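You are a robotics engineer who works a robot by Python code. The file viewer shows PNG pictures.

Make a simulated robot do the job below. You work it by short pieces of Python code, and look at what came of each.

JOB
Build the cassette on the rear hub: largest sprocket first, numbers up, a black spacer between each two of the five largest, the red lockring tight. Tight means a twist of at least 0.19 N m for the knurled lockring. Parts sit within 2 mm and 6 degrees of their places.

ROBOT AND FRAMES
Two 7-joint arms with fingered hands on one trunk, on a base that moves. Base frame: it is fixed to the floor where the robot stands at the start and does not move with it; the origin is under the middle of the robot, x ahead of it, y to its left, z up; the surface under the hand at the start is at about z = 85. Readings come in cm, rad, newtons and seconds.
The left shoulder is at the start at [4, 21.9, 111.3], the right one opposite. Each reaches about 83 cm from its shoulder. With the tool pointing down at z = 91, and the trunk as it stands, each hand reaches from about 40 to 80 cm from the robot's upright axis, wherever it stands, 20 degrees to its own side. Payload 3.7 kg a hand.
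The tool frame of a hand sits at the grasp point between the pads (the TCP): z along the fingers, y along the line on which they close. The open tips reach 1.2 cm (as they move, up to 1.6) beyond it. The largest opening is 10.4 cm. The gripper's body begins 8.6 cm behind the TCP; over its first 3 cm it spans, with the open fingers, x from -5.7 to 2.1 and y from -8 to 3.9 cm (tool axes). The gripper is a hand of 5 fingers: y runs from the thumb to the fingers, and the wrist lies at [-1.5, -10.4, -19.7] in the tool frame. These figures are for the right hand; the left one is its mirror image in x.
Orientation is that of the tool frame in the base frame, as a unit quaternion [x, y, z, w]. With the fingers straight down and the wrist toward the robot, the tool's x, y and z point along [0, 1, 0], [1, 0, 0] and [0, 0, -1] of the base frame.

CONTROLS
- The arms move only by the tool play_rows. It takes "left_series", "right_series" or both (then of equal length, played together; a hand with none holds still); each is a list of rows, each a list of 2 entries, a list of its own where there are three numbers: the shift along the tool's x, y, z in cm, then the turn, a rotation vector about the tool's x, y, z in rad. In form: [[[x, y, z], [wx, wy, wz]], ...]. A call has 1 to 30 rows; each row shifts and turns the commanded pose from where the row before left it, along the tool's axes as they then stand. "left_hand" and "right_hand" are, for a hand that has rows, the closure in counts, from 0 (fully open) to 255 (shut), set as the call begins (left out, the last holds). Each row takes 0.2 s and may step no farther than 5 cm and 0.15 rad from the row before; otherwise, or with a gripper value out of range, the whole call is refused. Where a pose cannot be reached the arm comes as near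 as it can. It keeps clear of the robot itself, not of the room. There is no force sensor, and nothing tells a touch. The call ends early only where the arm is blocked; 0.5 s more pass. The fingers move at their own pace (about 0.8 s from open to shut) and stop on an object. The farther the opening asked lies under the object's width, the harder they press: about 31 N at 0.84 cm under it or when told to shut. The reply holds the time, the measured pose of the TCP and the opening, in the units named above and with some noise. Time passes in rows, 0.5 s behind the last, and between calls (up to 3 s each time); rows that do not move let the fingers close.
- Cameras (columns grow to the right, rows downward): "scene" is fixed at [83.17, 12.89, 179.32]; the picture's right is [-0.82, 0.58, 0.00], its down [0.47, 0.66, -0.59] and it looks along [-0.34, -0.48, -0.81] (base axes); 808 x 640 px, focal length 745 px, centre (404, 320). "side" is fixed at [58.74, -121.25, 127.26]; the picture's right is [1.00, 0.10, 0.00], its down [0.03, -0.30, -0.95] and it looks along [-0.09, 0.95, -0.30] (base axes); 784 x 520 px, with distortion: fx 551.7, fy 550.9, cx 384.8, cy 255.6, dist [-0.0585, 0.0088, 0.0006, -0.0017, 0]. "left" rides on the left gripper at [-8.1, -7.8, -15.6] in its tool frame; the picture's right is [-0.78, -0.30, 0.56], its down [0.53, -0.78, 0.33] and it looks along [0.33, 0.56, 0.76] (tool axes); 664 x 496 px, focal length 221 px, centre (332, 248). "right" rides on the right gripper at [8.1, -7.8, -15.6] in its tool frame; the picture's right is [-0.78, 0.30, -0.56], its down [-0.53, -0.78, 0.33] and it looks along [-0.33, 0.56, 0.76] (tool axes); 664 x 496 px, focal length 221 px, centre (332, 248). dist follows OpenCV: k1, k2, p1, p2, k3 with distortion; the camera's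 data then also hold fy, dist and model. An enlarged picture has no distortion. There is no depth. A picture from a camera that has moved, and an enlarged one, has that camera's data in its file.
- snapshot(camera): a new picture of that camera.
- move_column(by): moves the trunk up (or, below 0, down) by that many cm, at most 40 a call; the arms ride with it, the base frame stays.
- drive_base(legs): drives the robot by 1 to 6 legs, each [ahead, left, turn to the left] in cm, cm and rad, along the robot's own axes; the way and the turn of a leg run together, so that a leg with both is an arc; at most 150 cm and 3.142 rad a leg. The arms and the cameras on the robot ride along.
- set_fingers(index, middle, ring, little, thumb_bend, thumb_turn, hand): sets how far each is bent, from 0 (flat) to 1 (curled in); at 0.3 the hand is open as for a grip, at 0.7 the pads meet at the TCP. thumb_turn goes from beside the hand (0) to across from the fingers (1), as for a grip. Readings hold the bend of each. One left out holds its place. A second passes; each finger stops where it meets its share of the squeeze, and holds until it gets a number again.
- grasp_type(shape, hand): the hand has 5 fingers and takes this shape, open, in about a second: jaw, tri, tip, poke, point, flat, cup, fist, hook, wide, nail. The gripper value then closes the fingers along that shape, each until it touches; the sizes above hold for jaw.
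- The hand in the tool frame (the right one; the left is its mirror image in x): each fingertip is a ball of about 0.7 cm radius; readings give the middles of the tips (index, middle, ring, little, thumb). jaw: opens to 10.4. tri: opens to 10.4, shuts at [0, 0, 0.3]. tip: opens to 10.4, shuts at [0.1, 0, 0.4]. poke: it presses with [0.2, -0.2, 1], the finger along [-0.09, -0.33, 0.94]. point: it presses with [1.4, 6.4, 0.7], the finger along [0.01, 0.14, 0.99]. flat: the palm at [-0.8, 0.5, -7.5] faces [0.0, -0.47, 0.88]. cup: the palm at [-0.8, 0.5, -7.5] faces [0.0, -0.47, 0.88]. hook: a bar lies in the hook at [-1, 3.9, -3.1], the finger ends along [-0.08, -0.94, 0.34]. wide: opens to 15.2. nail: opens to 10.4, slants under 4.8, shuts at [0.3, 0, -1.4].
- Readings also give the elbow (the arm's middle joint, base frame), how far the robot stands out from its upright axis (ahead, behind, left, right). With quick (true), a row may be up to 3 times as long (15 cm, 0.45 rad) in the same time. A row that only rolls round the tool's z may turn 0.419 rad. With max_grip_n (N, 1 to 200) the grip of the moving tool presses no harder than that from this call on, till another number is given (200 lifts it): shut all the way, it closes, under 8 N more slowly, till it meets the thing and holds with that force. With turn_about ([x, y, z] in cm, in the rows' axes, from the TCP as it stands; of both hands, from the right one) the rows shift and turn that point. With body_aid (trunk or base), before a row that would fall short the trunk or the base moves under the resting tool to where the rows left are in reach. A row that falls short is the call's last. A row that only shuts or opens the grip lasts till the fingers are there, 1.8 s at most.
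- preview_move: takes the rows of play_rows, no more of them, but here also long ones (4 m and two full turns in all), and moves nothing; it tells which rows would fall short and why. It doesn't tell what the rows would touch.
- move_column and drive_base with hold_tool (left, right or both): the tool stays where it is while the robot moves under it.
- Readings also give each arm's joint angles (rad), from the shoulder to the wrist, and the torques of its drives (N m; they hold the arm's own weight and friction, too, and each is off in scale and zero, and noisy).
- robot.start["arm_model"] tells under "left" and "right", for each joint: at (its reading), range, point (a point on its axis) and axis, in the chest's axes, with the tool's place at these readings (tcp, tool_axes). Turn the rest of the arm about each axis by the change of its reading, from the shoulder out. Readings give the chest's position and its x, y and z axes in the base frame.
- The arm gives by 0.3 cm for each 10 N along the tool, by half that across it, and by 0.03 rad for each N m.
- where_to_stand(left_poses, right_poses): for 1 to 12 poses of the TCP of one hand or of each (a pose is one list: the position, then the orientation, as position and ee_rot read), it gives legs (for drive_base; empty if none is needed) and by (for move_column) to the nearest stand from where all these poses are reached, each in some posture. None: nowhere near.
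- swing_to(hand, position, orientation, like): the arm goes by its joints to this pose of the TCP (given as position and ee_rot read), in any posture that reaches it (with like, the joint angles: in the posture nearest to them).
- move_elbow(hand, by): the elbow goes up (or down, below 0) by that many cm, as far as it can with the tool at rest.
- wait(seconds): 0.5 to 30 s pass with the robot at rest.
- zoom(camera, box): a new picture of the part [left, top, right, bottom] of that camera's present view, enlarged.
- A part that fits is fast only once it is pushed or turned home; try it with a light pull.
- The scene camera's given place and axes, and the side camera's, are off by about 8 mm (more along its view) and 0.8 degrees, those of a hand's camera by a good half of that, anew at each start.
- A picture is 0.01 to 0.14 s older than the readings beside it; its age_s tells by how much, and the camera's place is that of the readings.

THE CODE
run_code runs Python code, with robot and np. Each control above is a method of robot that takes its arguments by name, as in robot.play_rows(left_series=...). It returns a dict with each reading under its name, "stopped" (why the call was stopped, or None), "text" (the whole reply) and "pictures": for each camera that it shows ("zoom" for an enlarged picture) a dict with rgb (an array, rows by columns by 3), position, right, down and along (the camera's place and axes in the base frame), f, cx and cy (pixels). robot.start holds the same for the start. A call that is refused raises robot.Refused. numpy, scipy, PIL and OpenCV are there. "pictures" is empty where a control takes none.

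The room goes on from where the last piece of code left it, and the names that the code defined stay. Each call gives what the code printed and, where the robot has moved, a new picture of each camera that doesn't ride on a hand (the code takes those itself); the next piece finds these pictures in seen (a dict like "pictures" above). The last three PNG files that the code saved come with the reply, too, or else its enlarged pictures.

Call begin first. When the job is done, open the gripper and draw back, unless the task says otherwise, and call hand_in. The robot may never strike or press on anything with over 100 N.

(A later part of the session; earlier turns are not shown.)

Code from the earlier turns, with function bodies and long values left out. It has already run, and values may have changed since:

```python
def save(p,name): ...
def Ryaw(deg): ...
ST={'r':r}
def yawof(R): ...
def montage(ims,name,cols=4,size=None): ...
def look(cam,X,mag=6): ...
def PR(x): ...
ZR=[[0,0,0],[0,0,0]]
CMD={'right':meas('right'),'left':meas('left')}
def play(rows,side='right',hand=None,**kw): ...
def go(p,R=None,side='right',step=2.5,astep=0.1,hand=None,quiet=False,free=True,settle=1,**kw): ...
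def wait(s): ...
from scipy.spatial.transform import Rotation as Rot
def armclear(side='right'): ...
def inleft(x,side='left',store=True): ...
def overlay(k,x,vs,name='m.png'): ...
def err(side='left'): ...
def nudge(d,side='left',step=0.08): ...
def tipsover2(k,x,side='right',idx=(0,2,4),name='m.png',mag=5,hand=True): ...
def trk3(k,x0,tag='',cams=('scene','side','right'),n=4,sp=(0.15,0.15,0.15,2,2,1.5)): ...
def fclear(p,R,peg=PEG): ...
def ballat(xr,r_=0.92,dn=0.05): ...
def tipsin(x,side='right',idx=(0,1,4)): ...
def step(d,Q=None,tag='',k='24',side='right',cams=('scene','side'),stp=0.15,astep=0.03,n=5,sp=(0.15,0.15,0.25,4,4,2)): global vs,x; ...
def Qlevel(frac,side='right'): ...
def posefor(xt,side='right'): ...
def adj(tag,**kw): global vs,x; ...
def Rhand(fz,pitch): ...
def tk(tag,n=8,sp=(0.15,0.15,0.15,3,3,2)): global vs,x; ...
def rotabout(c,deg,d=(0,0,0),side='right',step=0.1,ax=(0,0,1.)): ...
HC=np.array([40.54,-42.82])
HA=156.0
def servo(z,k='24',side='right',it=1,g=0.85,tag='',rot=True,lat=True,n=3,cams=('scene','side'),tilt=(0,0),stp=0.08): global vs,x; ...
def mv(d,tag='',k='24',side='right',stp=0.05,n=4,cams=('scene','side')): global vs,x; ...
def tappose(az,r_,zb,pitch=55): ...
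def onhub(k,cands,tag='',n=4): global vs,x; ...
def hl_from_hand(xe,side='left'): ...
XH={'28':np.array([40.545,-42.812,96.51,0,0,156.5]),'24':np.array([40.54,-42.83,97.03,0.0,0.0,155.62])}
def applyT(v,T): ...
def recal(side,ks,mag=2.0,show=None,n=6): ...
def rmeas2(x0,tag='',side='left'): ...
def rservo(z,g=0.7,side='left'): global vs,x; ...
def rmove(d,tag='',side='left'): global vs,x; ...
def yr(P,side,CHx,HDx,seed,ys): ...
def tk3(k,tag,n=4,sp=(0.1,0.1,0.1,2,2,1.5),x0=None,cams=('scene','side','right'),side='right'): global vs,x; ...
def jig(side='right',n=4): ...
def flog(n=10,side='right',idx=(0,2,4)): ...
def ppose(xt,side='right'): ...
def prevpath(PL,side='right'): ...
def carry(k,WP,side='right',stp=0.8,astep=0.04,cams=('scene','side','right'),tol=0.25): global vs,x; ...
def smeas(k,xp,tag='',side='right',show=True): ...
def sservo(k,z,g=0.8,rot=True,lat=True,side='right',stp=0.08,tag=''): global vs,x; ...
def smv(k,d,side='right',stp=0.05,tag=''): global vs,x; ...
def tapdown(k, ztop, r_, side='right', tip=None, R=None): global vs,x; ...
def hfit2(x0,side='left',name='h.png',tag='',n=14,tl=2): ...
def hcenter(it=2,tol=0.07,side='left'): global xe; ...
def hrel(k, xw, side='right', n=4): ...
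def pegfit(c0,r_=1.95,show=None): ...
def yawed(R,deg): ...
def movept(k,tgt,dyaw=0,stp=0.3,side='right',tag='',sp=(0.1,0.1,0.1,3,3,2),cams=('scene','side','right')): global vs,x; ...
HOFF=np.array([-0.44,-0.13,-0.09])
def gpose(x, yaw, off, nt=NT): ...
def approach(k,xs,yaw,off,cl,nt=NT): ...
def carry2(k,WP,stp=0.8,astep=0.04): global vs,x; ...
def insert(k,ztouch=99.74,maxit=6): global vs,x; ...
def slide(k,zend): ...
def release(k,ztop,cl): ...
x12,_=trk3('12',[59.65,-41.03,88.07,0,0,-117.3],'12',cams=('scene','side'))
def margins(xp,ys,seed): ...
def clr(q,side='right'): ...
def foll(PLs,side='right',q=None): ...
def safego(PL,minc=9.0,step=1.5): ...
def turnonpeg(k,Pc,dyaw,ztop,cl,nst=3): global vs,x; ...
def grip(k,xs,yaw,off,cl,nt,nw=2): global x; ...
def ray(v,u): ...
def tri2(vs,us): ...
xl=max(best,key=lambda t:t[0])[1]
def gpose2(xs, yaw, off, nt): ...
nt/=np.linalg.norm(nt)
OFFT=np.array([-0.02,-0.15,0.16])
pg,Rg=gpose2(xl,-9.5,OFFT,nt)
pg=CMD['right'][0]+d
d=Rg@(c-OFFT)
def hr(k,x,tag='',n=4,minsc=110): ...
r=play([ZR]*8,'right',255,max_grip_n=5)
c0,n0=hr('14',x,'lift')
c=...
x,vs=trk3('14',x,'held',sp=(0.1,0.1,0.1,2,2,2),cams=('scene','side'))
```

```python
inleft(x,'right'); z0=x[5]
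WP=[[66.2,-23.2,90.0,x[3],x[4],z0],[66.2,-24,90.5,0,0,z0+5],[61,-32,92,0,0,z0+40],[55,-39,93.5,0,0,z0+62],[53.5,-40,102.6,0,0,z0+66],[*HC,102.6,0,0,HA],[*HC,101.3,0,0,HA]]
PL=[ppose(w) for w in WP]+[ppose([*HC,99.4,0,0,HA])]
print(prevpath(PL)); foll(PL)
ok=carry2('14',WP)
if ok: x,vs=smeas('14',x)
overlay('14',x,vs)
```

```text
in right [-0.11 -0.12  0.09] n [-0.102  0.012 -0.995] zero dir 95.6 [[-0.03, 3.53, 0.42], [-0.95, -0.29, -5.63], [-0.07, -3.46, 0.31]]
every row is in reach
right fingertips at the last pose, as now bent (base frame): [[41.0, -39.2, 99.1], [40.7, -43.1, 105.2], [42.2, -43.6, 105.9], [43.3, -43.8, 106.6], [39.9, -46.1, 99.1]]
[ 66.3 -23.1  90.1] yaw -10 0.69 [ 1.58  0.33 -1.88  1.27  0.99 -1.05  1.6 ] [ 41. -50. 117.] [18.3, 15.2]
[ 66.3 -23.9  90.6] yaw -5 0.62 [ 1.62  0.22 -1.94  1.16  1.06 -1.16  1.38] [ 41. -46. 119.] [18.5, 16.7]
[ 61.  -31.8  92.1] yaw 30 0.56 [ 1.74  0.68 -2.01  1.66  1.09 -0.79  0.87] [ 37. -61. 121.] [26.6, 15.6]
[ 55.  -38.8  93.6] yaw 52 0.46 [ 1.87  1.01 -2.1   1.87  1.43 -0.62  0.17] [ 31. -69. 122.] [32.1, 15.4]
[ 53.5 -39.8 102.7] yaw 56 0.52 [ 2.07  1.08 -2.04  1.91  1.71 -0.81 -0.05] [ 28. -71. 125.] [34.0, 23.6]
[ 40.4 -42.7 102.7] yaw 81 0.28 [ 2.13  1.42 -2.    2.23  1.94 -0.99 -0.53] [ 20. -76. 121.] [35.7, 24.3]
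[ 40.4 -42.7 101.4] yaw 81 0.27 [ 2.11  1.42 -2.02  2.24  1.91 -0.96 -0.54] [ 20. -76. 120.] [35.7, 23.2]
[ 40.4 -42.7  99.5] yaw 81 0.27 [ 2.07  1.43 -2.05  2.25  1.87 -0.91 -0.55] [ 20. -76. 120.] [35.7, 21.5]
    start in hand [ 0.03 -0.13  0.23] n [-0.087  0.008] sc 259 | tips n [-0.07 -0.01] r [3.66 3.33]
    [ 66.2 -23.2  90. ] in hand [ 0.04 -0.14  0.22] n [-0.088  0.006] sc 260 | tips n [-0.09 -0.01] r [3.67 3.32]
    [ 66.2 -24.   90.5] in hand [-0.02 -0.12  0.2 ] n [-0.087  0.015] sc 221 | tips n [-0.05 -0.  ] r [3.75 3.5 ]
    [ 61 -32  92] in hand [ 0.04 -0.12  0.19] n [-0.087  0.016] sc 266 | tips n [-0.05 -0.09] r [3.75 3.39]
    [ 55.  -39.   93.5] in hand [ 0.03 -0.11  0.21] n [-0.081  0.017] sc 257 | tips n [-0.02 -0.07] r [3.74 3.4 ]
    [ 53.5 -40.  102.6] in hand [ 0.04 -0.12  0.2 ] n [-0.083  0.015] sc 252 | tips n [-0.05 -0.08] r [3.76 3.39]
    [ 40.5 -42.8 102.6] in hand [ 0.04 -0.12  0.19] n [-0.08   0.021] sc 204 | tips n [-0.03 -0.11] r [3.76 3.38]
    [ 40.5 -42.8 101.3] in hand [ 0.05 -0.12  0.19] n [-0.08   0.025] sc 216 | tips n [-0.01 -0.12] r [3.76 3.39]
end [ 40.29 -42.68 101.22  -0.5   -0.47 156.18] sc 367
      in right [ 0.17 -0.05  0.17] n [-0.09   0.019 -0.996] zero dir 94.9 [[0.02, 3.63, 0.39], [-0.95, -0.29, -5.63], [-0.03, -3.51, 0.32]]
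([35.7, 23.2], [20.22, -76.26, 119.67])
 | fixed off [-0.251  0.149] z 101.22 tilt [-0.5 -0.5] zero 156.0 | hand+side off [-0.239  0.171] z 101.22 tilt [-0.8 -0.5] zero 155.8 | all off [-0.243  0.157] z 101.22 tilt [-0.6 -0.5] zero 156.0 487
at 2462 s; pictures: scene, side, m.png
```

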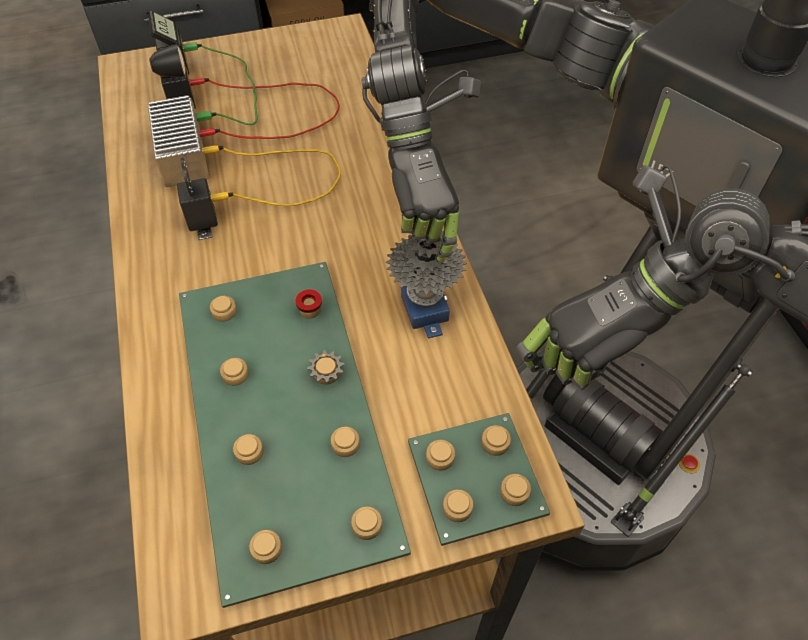

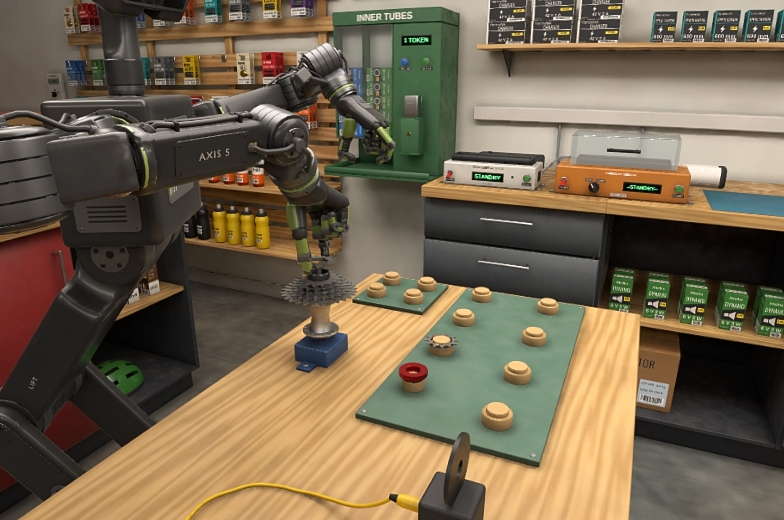

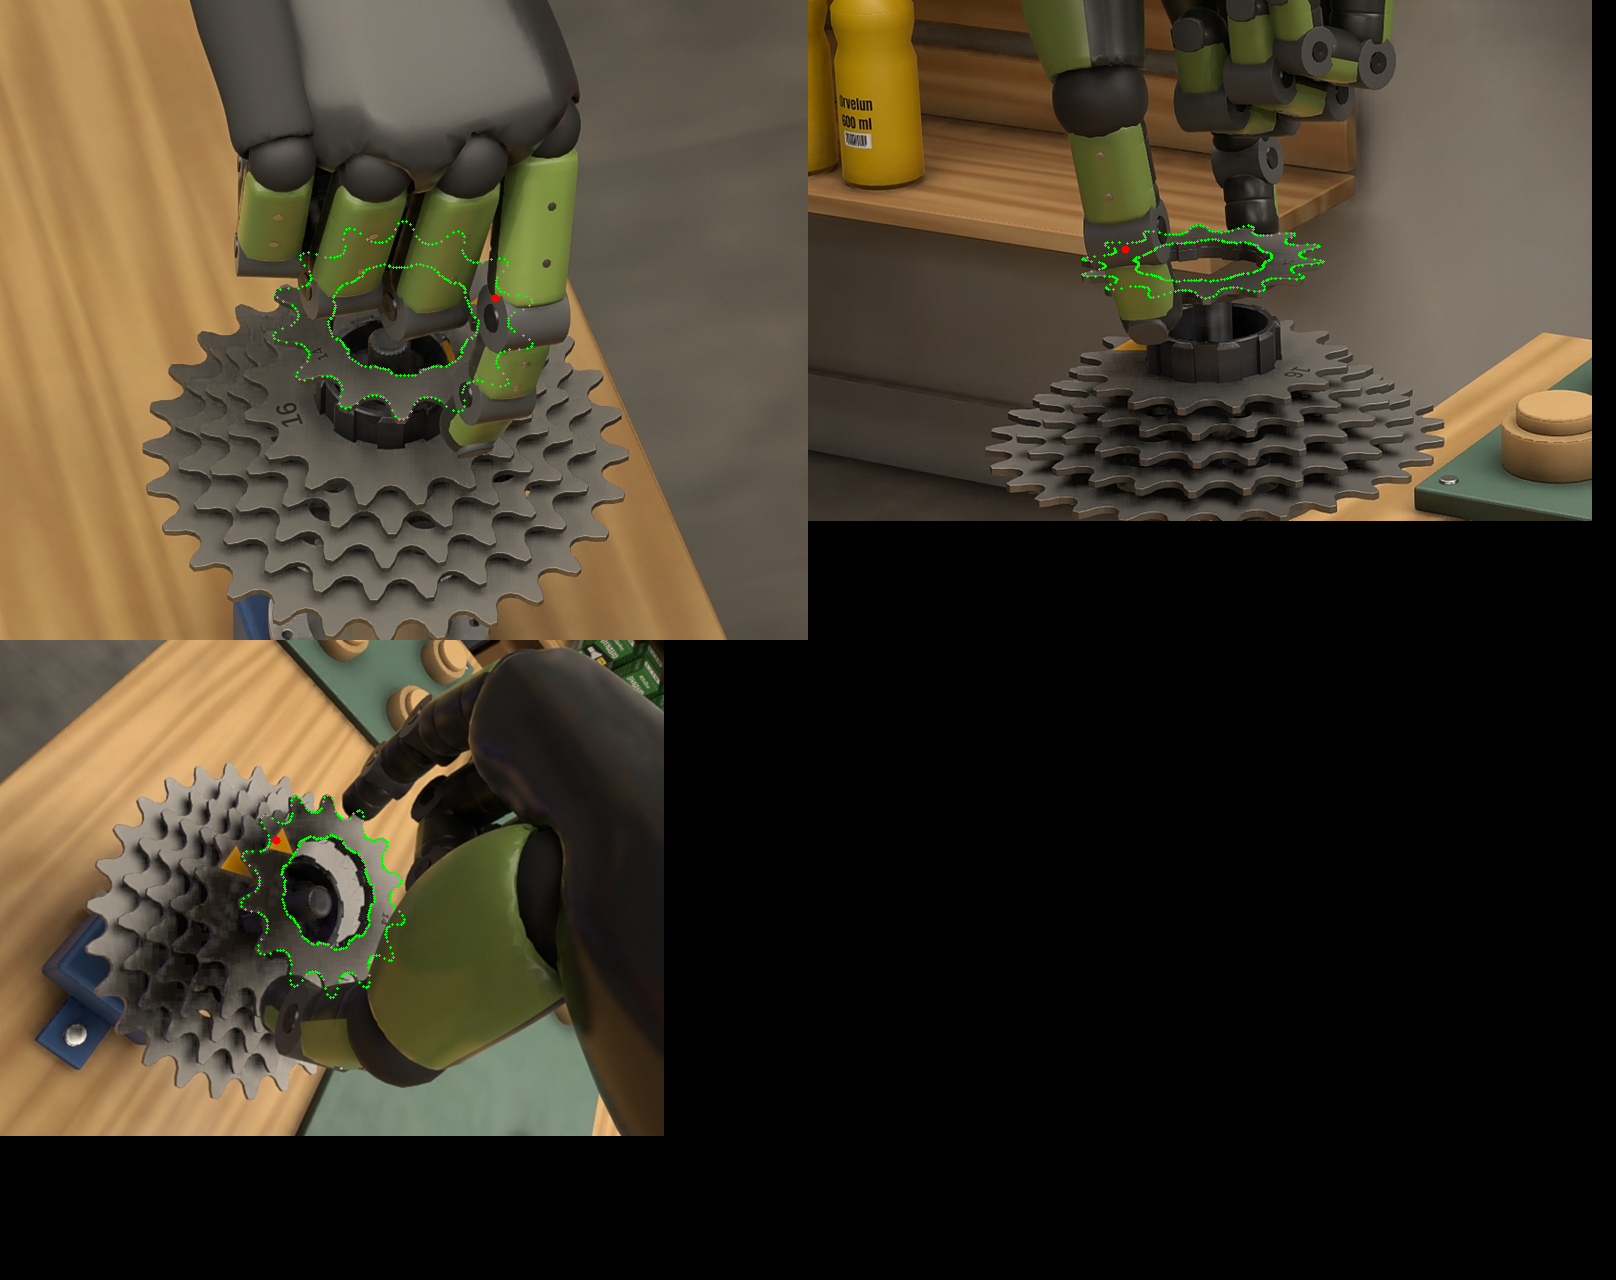

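```python
sservo('14',100.45,stp=0.2); sservo('14',100.25)
ok=insert('14',ztouch=100.07); hr('14',x); overlay('14',x,vs)
```

```text
100.45 | fixed off [-0.02  0.03] z 100.33 tilt [ 0.2 -0.3] zero 155.9 | hand+side off [-0.017  0.047] z 100.33 tilt [-0.2 -0.8] zero 155.7 | all off [-0.015  0.039] z 100.34 tilt [-0.1 -0.6] zero 155.8 493
100.25 | fixed off [-0.066 -0.018] z 100.33 tilt [0.2 0. ] zero 155.9 | hand+side off [-0.07  -0.013] z 100.33 tilt [0.1 0. ] zero 155.9 | all off [-0.068 -0.016] z 100.33 tilt [0.1 0.1] zero 155.9 516
100.15 | fixed off [ 0.034 -0.072] z 100.14 tilt [0.4 0.1] zero 156.1 | hand+side off [ 0.02  -0.051] z 100.14 tilt [ 0.1 -0.1] zero 156.0 | all off [ 0.026 -0.062] z 100.14 tilt [0.2 0.1] zero 156.1 489
100.14 | fixed off [-0.02 -0.03] z 100.11 tilt [0.3 0. ] zero 156.0 | hand+side off [-0.027 -0.023] z 100.11 tilt [0.1 0. ] zero 156.1 | all off [-0.022 -0.027] z 100.11 tilt [0.2 0.1] zero 156.1 495
99.92 | fixed off [-0.007  0.035] z 99.95 tilt [ 0.1 -0.7] zero 155.8 | hand+side off [-0.002  0.023] z 99.95 tilt [-0.  -0.6] zero 156.0 | all off [-0.002  0.031] z 99.95 tilt [-0.1 -0.6] zero 156.0 500
engaged
     in hand [ 0.04 -0.14  0.18] n [-0.066  0.017] sc 211 | tips n [-0.05 -0.1 ] r [3.77 3.37]
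at 2468 s; pictures: scene, side, m.png
```

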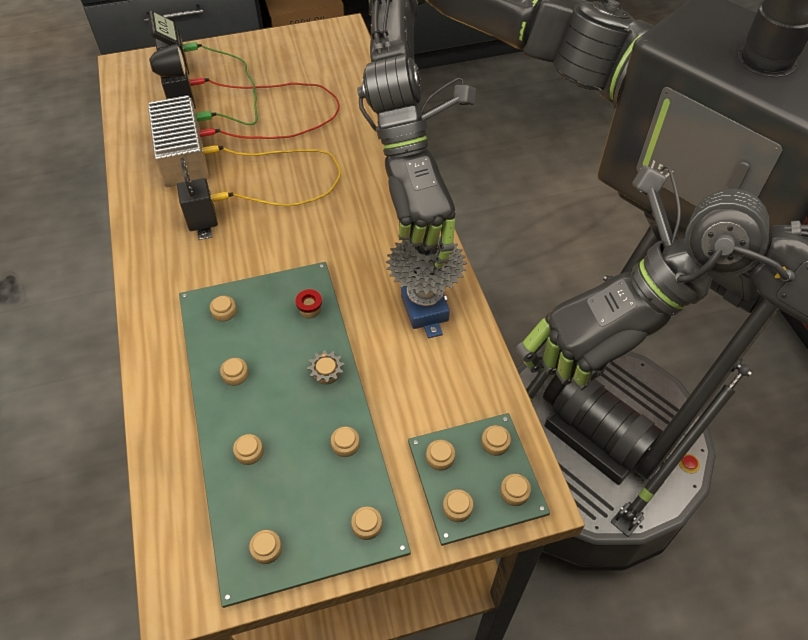

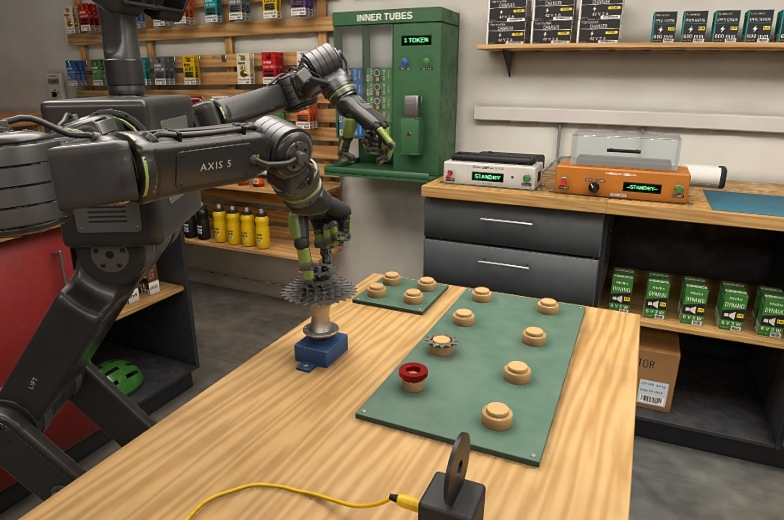

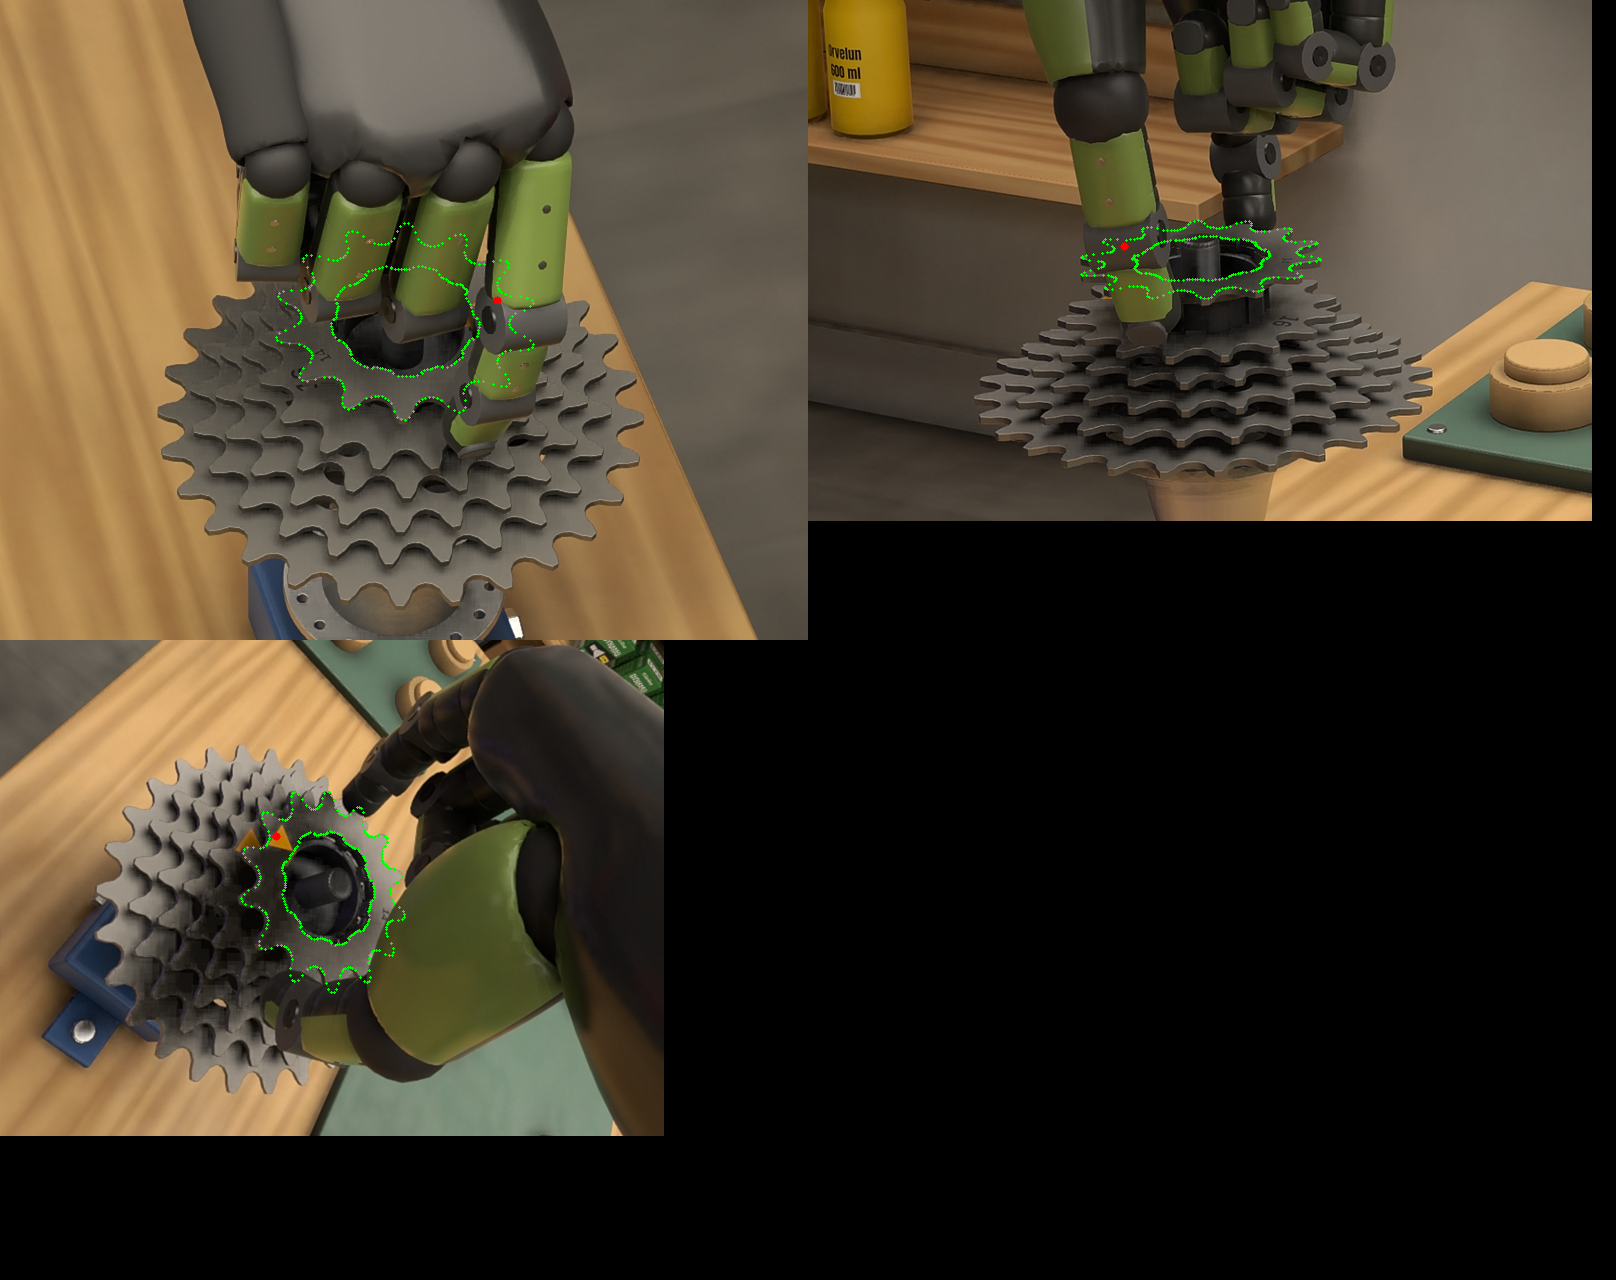

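```python
ok=slide('14',99.52); hr('14',x)
if ok and x[2]<99.65: release('14',99.08,88)
overlay('14',x,vs)
```

```text
[ 0.   0.  -0.2] | fixed off [-0.011  0.031] z 99.78 tilt [ 0.1 -1.1] zero 155.9 | hand+side off [-0.018  0.02 ] z 99.79 tilt [-0.1 -1.1] zero 156.0 | all off [-0.009  0.025] z 99.78 tilt [ 0. -1.] zero 156.1 478
[ 0.   0.  -0.2] | fixed off [-0.009  0.03 ] z 99.61 tilt [ 0.1 -1.8] zero 156.0 | hand+side off [-0.021  0.014] z 99.62 tilt [-0.  -1.6] zero 156.1 | all off [-0.011  0.025] z 99.60 tilt [ 0.  -1.7] zero 156.0 467
[ 0.    0.   -0.08] | fixed off [0.023 0.002] z 99.48 tilt [ 0.1 -0.5] zero 156.0 | hand+side off [ 0.019 -0.002] z 99.48 tilt [ 0.2 -0.5] zero 156.0 | all off [0.021 0.001] z 99.48 tilt [ 0.1 -0.5] zero 156.0 487
     in hand [ 0.06 -0.14  0.15] n [-0.061  0.023] sc 199 | tips n [-0.06 -0.15] r [3.78 3.36]
released [ 40.57 -42.81  99.07   0.17   0.16 155.98] sc 390
at 2476 s; pictures: scene, side, m.png
```

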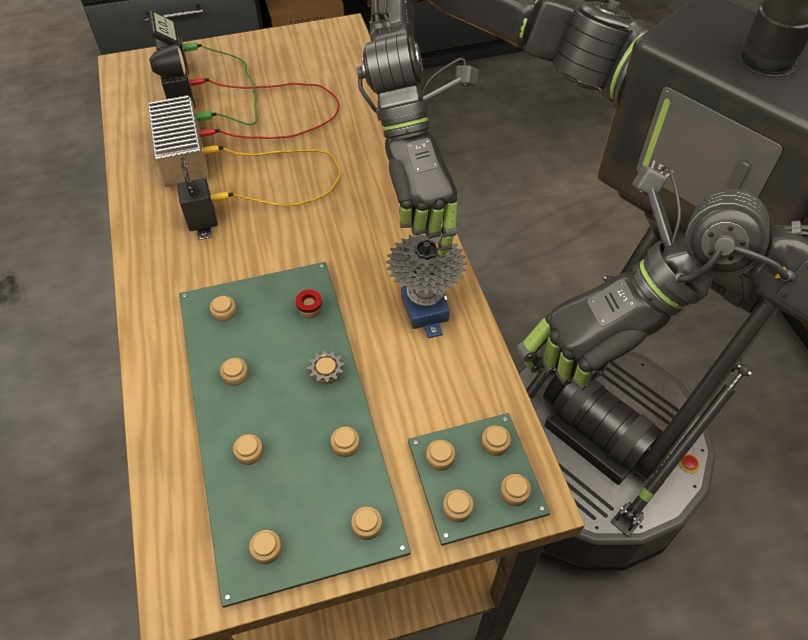

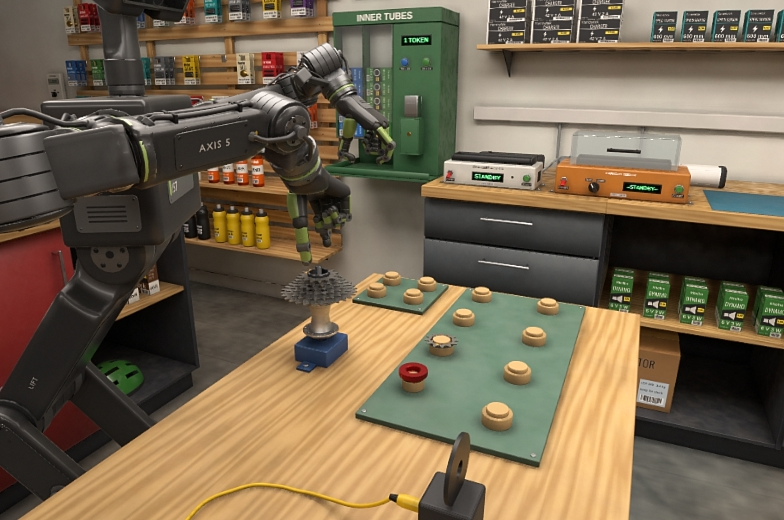

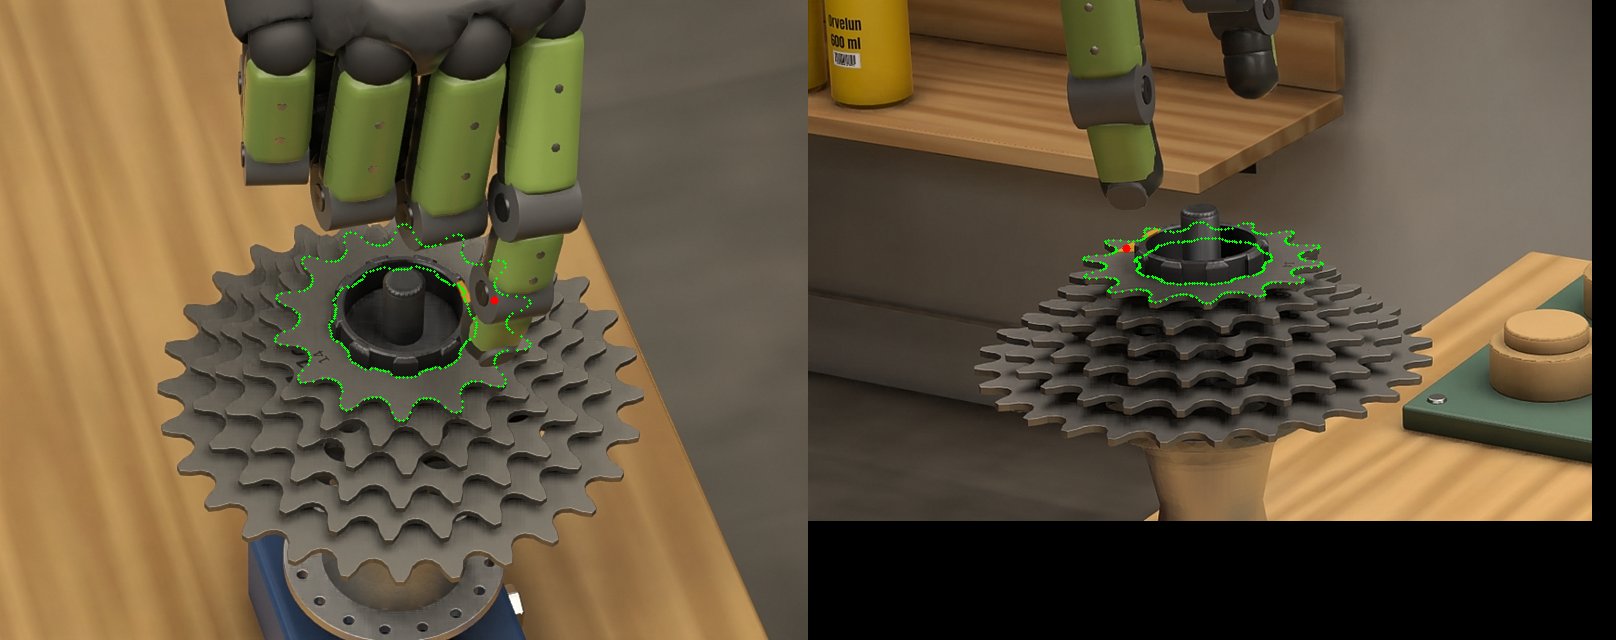

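```python
XH['14']=np.r_[x[:3],0,0,x[5]]; STK=['14','16','18','21','24','28']
P12=np.array([59.65,-41.03]); NT0=np.array([0,0.014,-1.]); NT0/=np.linalg.norm(NT0); OFFT=(0.0,-0.14,0.2)
nudge([0,0,2],'right',step=1.0)
pg,Rg=gpose(x12,98,OFFT,NT0)
print(prevpath([([54,-42,104],Ryaw(90)),(pg+[0,0,5],Rg),(pg,Rg),gpose(x12,55,OFFT,NT0),gpose(x12,13,OFFT,NT0)]))
safego([([54,-42,104],Ryaw(90)),(pg+[0,0,4],Rg)])
approach('12',x12,98,OFFT,106,NT0)
r=play([ZR]*8,'right',255,max_grip_n=5); c,nn=hr('12',x12,'closed')
assert np.linalg.norm(c-OFFT)<0.3 and np.linalg.norm(nn-NT0)<0.06
nudge([0,0,0.25],'right'); x=x12+[0,0,0.25,0,0,0]; hr('12',x,'lift')
wait(3); hr('12',x,'t')
x,vs=trk3('12',x,'held',sp=(0.1,0.1,0.1,2,2,2)); overlay('12',x,vs)
```

```text
every row is in reach
right fingertips at the last pose, as now bent (base frame): [[63.7, -40.1, 88.0], [59.4, -42.0, 93.0], [59.5, -43.6, 93.8], [59.6, -44.7, 94.5], [55.6, -42.0, 87.9]]
[ 54 -42 104] ([32.4, 28.4], [30.78, -69.05, 122.63])
[ 59.6 -40.9  92.2] ([26.2, 22.1], [36.01, -63.24, 117.39])
    above in hand [-0.19 -0.33  2.26] n [0.01  0.011] sc 254 | tips n [2.01 2.07] r [3.97 3.47]
    down in hand [ 0.1  -0.16  0.2 ] n [0.008 0.01 ] sc 257 | tips n [-0.06  0.01] r [3.81 3.62]
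([24.3, 20.0], [36.23, -62.37, 115.55])
    closed in hand [ 0.12 -0.15  0.22] n [0.015 0.006] sc 256 | tips n [-0.02 -0.04] r [3.3  3.11]
    lift in hand [ 0.12 -0.15  0.23] n [0.024 0.004] sc 247 | tips n [-0.02 -0.02] r [3.3  3.12]
    t in hand [ 0.12 -0.15  0.22] n [0.023 0.005] sc 250 | tips n [-0.03 -0.03] r [3.31 3.11]
held [  59.63  -41.14   88.26    0.24   -0.55 -116.76] sc 360
at 2493 s; pictures: scene, side, m.png
```

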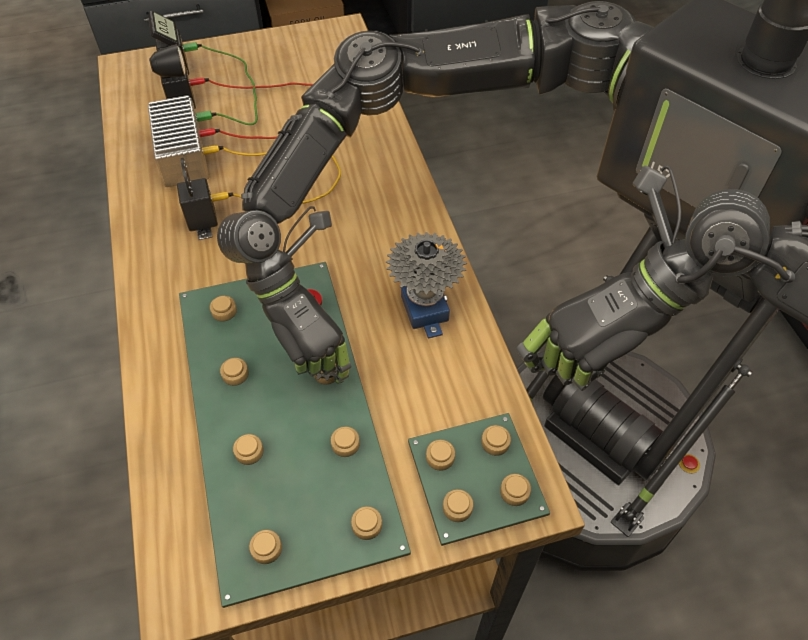

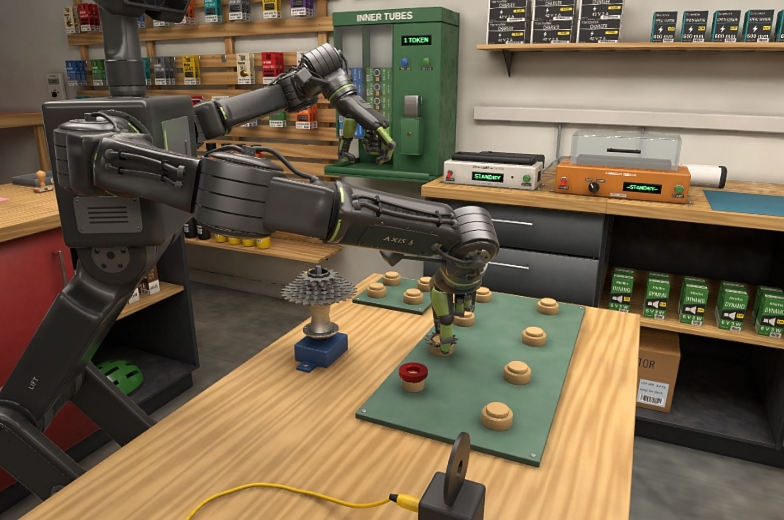

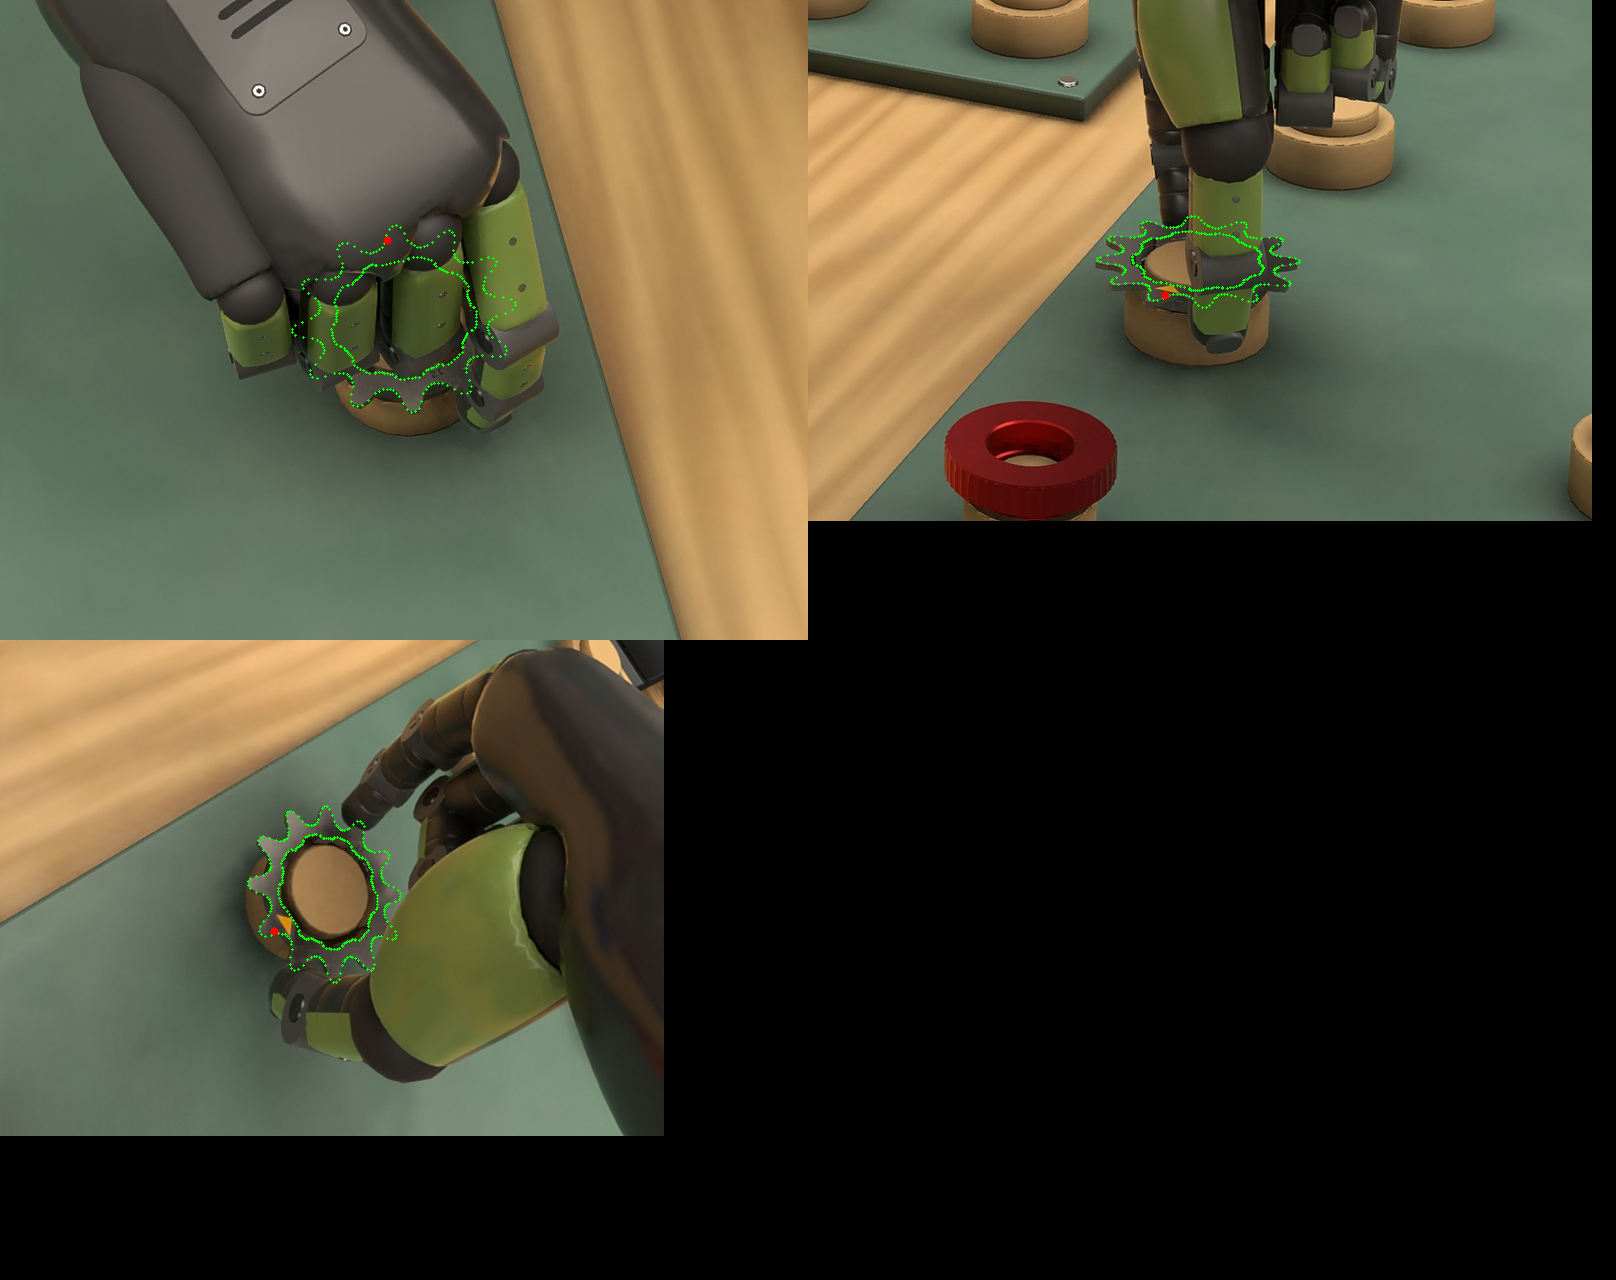

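```python
import inspect
hr('12',x,'now')
save(montage([look('scene',x[:3],6),look('side',x[:3],6),look('right',x[:3],4)]),'m.png') if False else None
```

```text
    now in hand [ 0.12 -0.15  0.21] n [0.022 0.005] sc 257 | tips n [-0.03 -0.04] r [3.3  3.11]
at 2493 s; pictures: 4834_zoom.png
```

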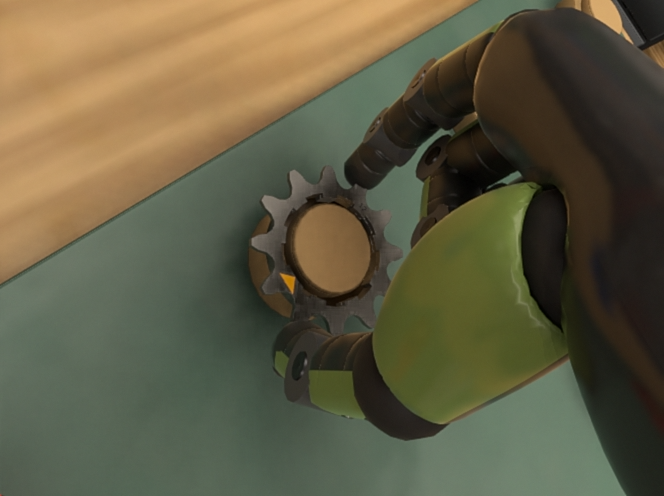

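```python
x12=turnonpeg('12',P12,-85,88.05,104,nst=4)
print(x12, yawof(CMD['right'][1]))
montage([look('scene',x[:3],6)['rgb'],look('side',x[:3],6)['rgb'],look('right',x[:3],2.8)['rgb']],'m.png',cols=3,size=600)
```

```text
start [  59.59  -41.15   88.24    0.69   -0.78 -117.07] sc 215
turn [  59.62  -41.04   88.28   -0.13   -1.17 -138.6 ] sc 198
([27.5, 19.8], [33.83, -65.88, 116.79])
     in hand [ 0.12 -0.15  0.23] n [0.024 0.007] sc 283 | tips n [-0.01 -0.03] r [3.3  3.11]
turn [  59.7   -41.13   88.3    -0.5    -0.99 -159.59] sc 287
([29.5, 18.0], [33.02, -67.31, 119.06])
     in hand [ 0.11 -0.15  0.23] n [0.025 0.006] sc 290 | tips n [-0.01 -0.02] r [3.3  3.11]
turn [ 59.77 -41.05  88.24  -0.18  -0.92 179.05] sc 390
([30.1, 14.7], [32.64, -67.18, 119.68])
     in hand [ 0.11 -0.14  0.25] n [0.027 0.001] sc 284 | tips n [-0.01  0.01] r [3.3  3.12]
turn [ 59.77 -41.17  88.17   0.93  -1.22 157.81] sc 537
([29.4, 12.2], [33.26, -66.66, 119.07])
     in hand [ 0.12 -0.16  0.29] n [ 0.004 -0.013] sc 281 | tips n [-0.01  0.1 ] r [3.31 3.1 ]
down [ 59.63 -41.01  88.17  -0.38  -1.56 157.94] sc 518
on peg [ 59.62 -41.04  88.04   0.21  -0.01 158.14] sc 580
[ 59.625 -41.04   88.039   0.215  -0.013 158.14 ] 13.000000000000416
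at 2509 s; pictures: scene, side, m.png
```

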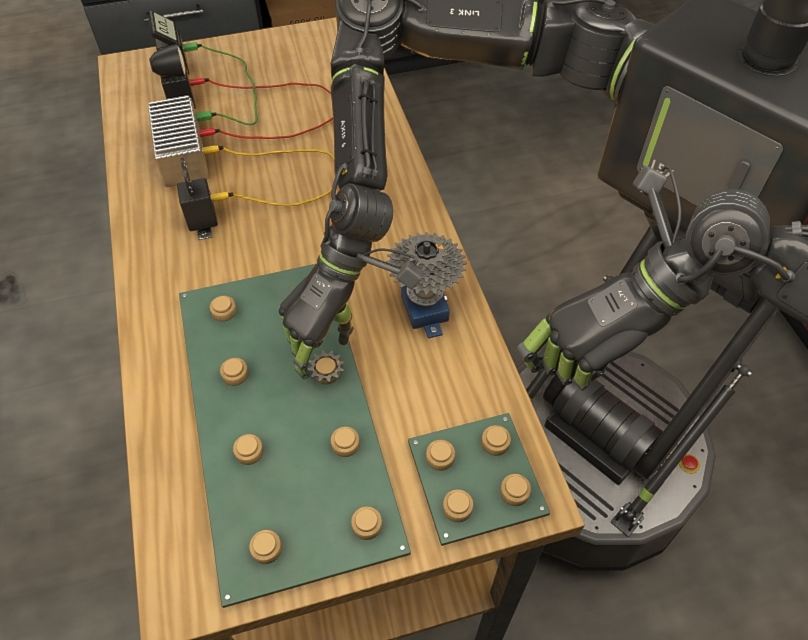

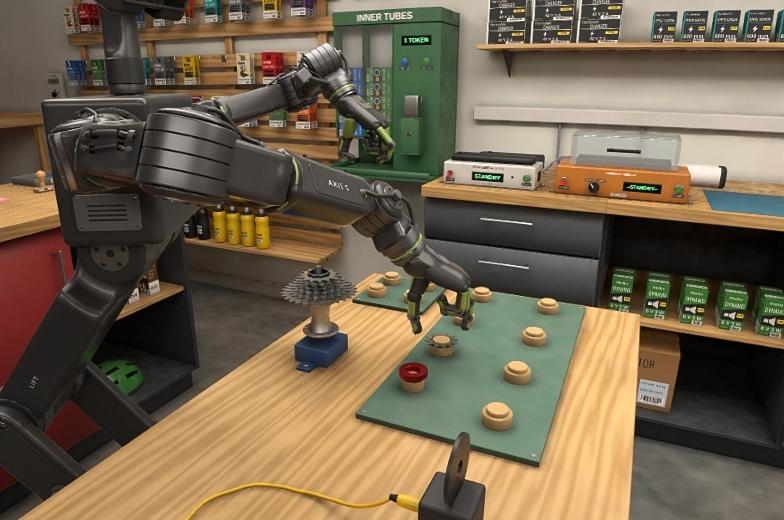

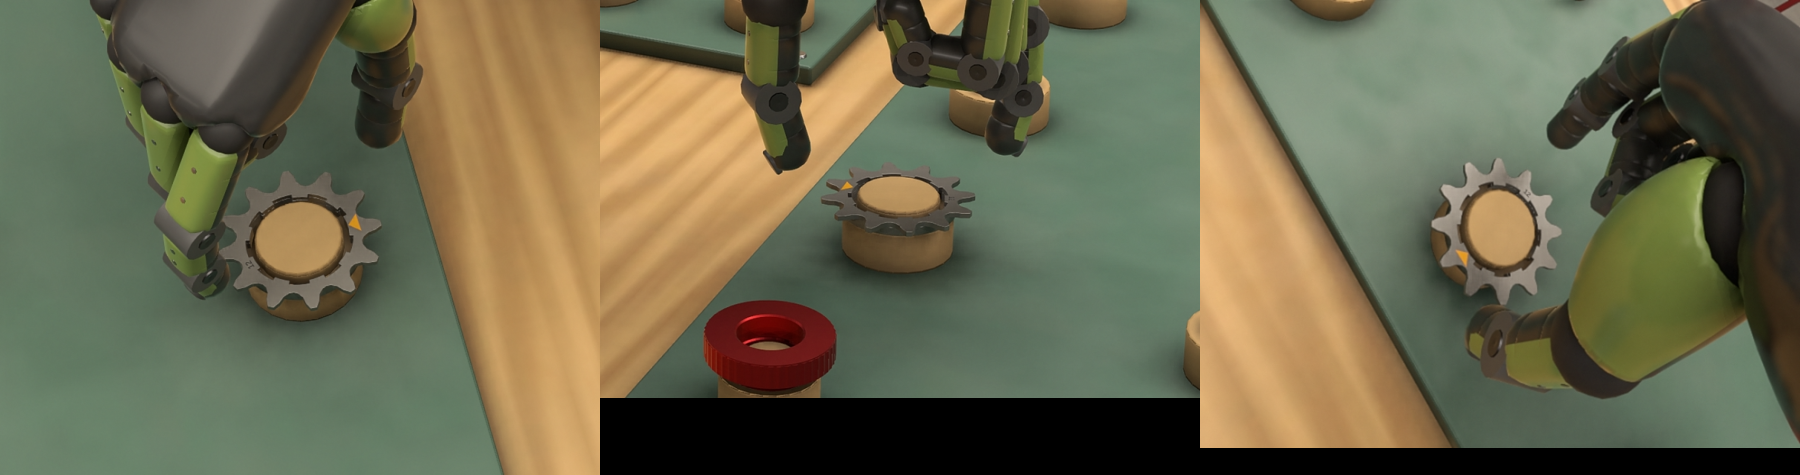

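```python
print(OFFT,NT0)
approach('12',x12,87,OFFT,104,NT0)
montage([look('scene',x12[:3],6)['rgb'],look('side',x12[:3],6)['rgb'],look('right',x12[:3],2.8)['rgb']],'m.png',cols=3,size=600)
```

```text
(0.0, -0.14, 0.2) [ 0.     0.014 -1.   ]
    above in hand [-0.08 -0.16  2.09] n [0.005 0.015] sc 287 | tips n [1.89 1.83] r [3.97 3.79]
    down in hand [ 0.08 -0.19  0.12] n [0.007 0.016] sc 257 | tips n [-0.08 -0.15] r [4.03 3.73]
    fix in hand [ 0.07 -0.17  0.12] n [0.007 0.014] sc 259 | tips n [-0.08 -0.14] r [4.01 3.75]
    fix in hand [-0.02 -0.14  0.19] n [0.007 0.013] sc 247 | tips n [-0.02 -0.07] r [3.98 3.78]
([25.8, 20.0], [34.82, -64.44, 114.75])
at 2520 s; pictures: scene, side, m.png
```

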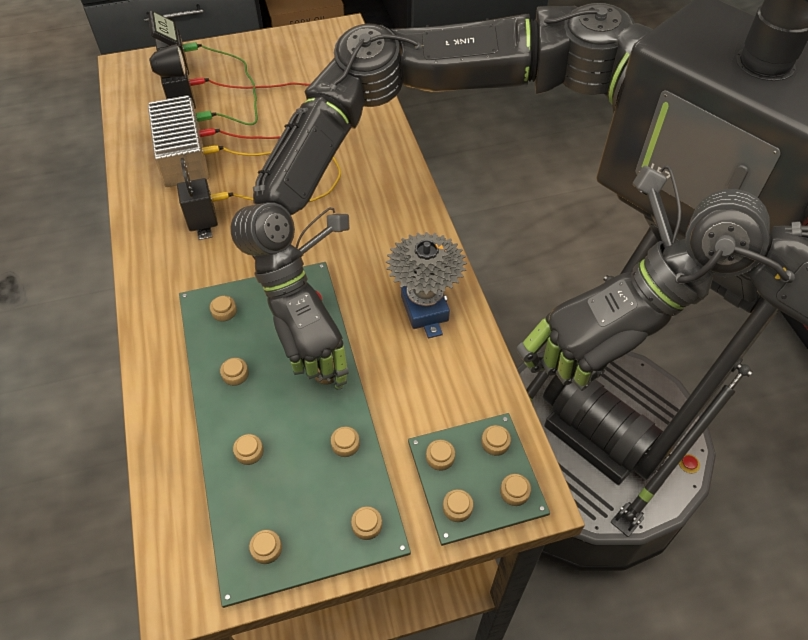

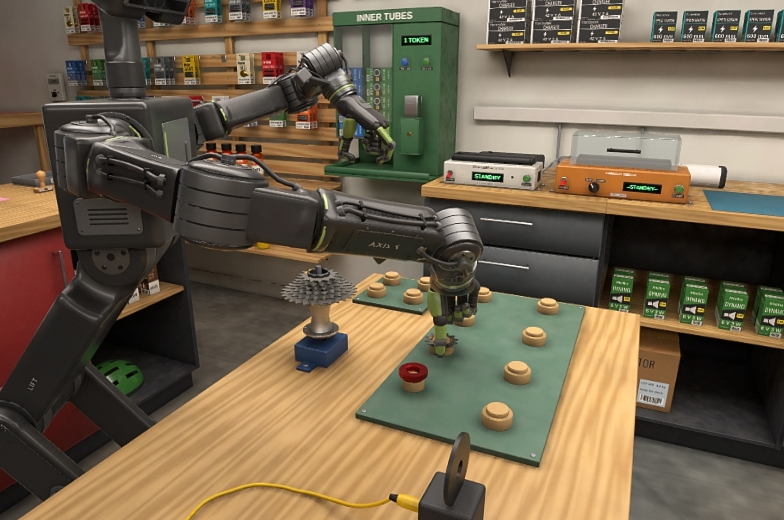

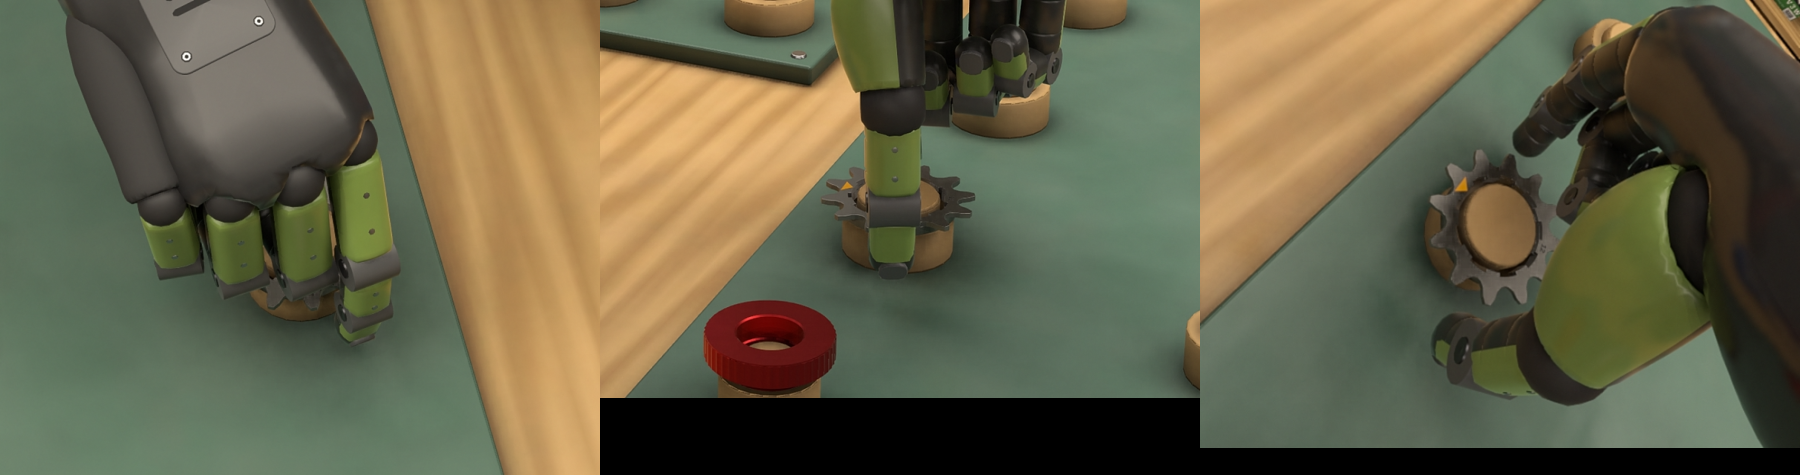

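```python
r=play([ZR]*8,'right',255,max_grip_n=5); print(r['right_opening'] if 'right_opening' in r else [k for k in r if 'open' in k])
c,nn=hr('12',x12,'closed')
nudge([0,0,0.25],'right',step=0.08)
xw=x12.copy(); xw[2]+=0.25
c,nn=hr('12',xw,'lift .25'); wait(2); c,nn=hr('12',xw,'after 2 s')
x,vs=trk3('12',xw,'lifted',cams=('side','right'))
save(look('right',x[:3],2.8),'m.png')
```

```text
[]
    closed in hand [-0.05 -0.27  0.16] n [0.01  0.015] sc 243 | tips n [-0.06 -0.07] r [3.29 3.07]
    lift .25 in hand [-0.06 -0.27  0.17] n [0.01  0.017] sc 249 | tips n [-0.05 -0.08] r [3.29 3.07]
    after 2 s in hand [-0.06 -0.27  0.17] n [0.011 0.018] sc 237 | tips n [-0.04 -0.08] r [3.29 3.07]
lifted [ 59.68 -41.2   88.35  -0.71  -0.18 158.95] sc 355
at 2525 s; pictures: scene, side, m.png
```

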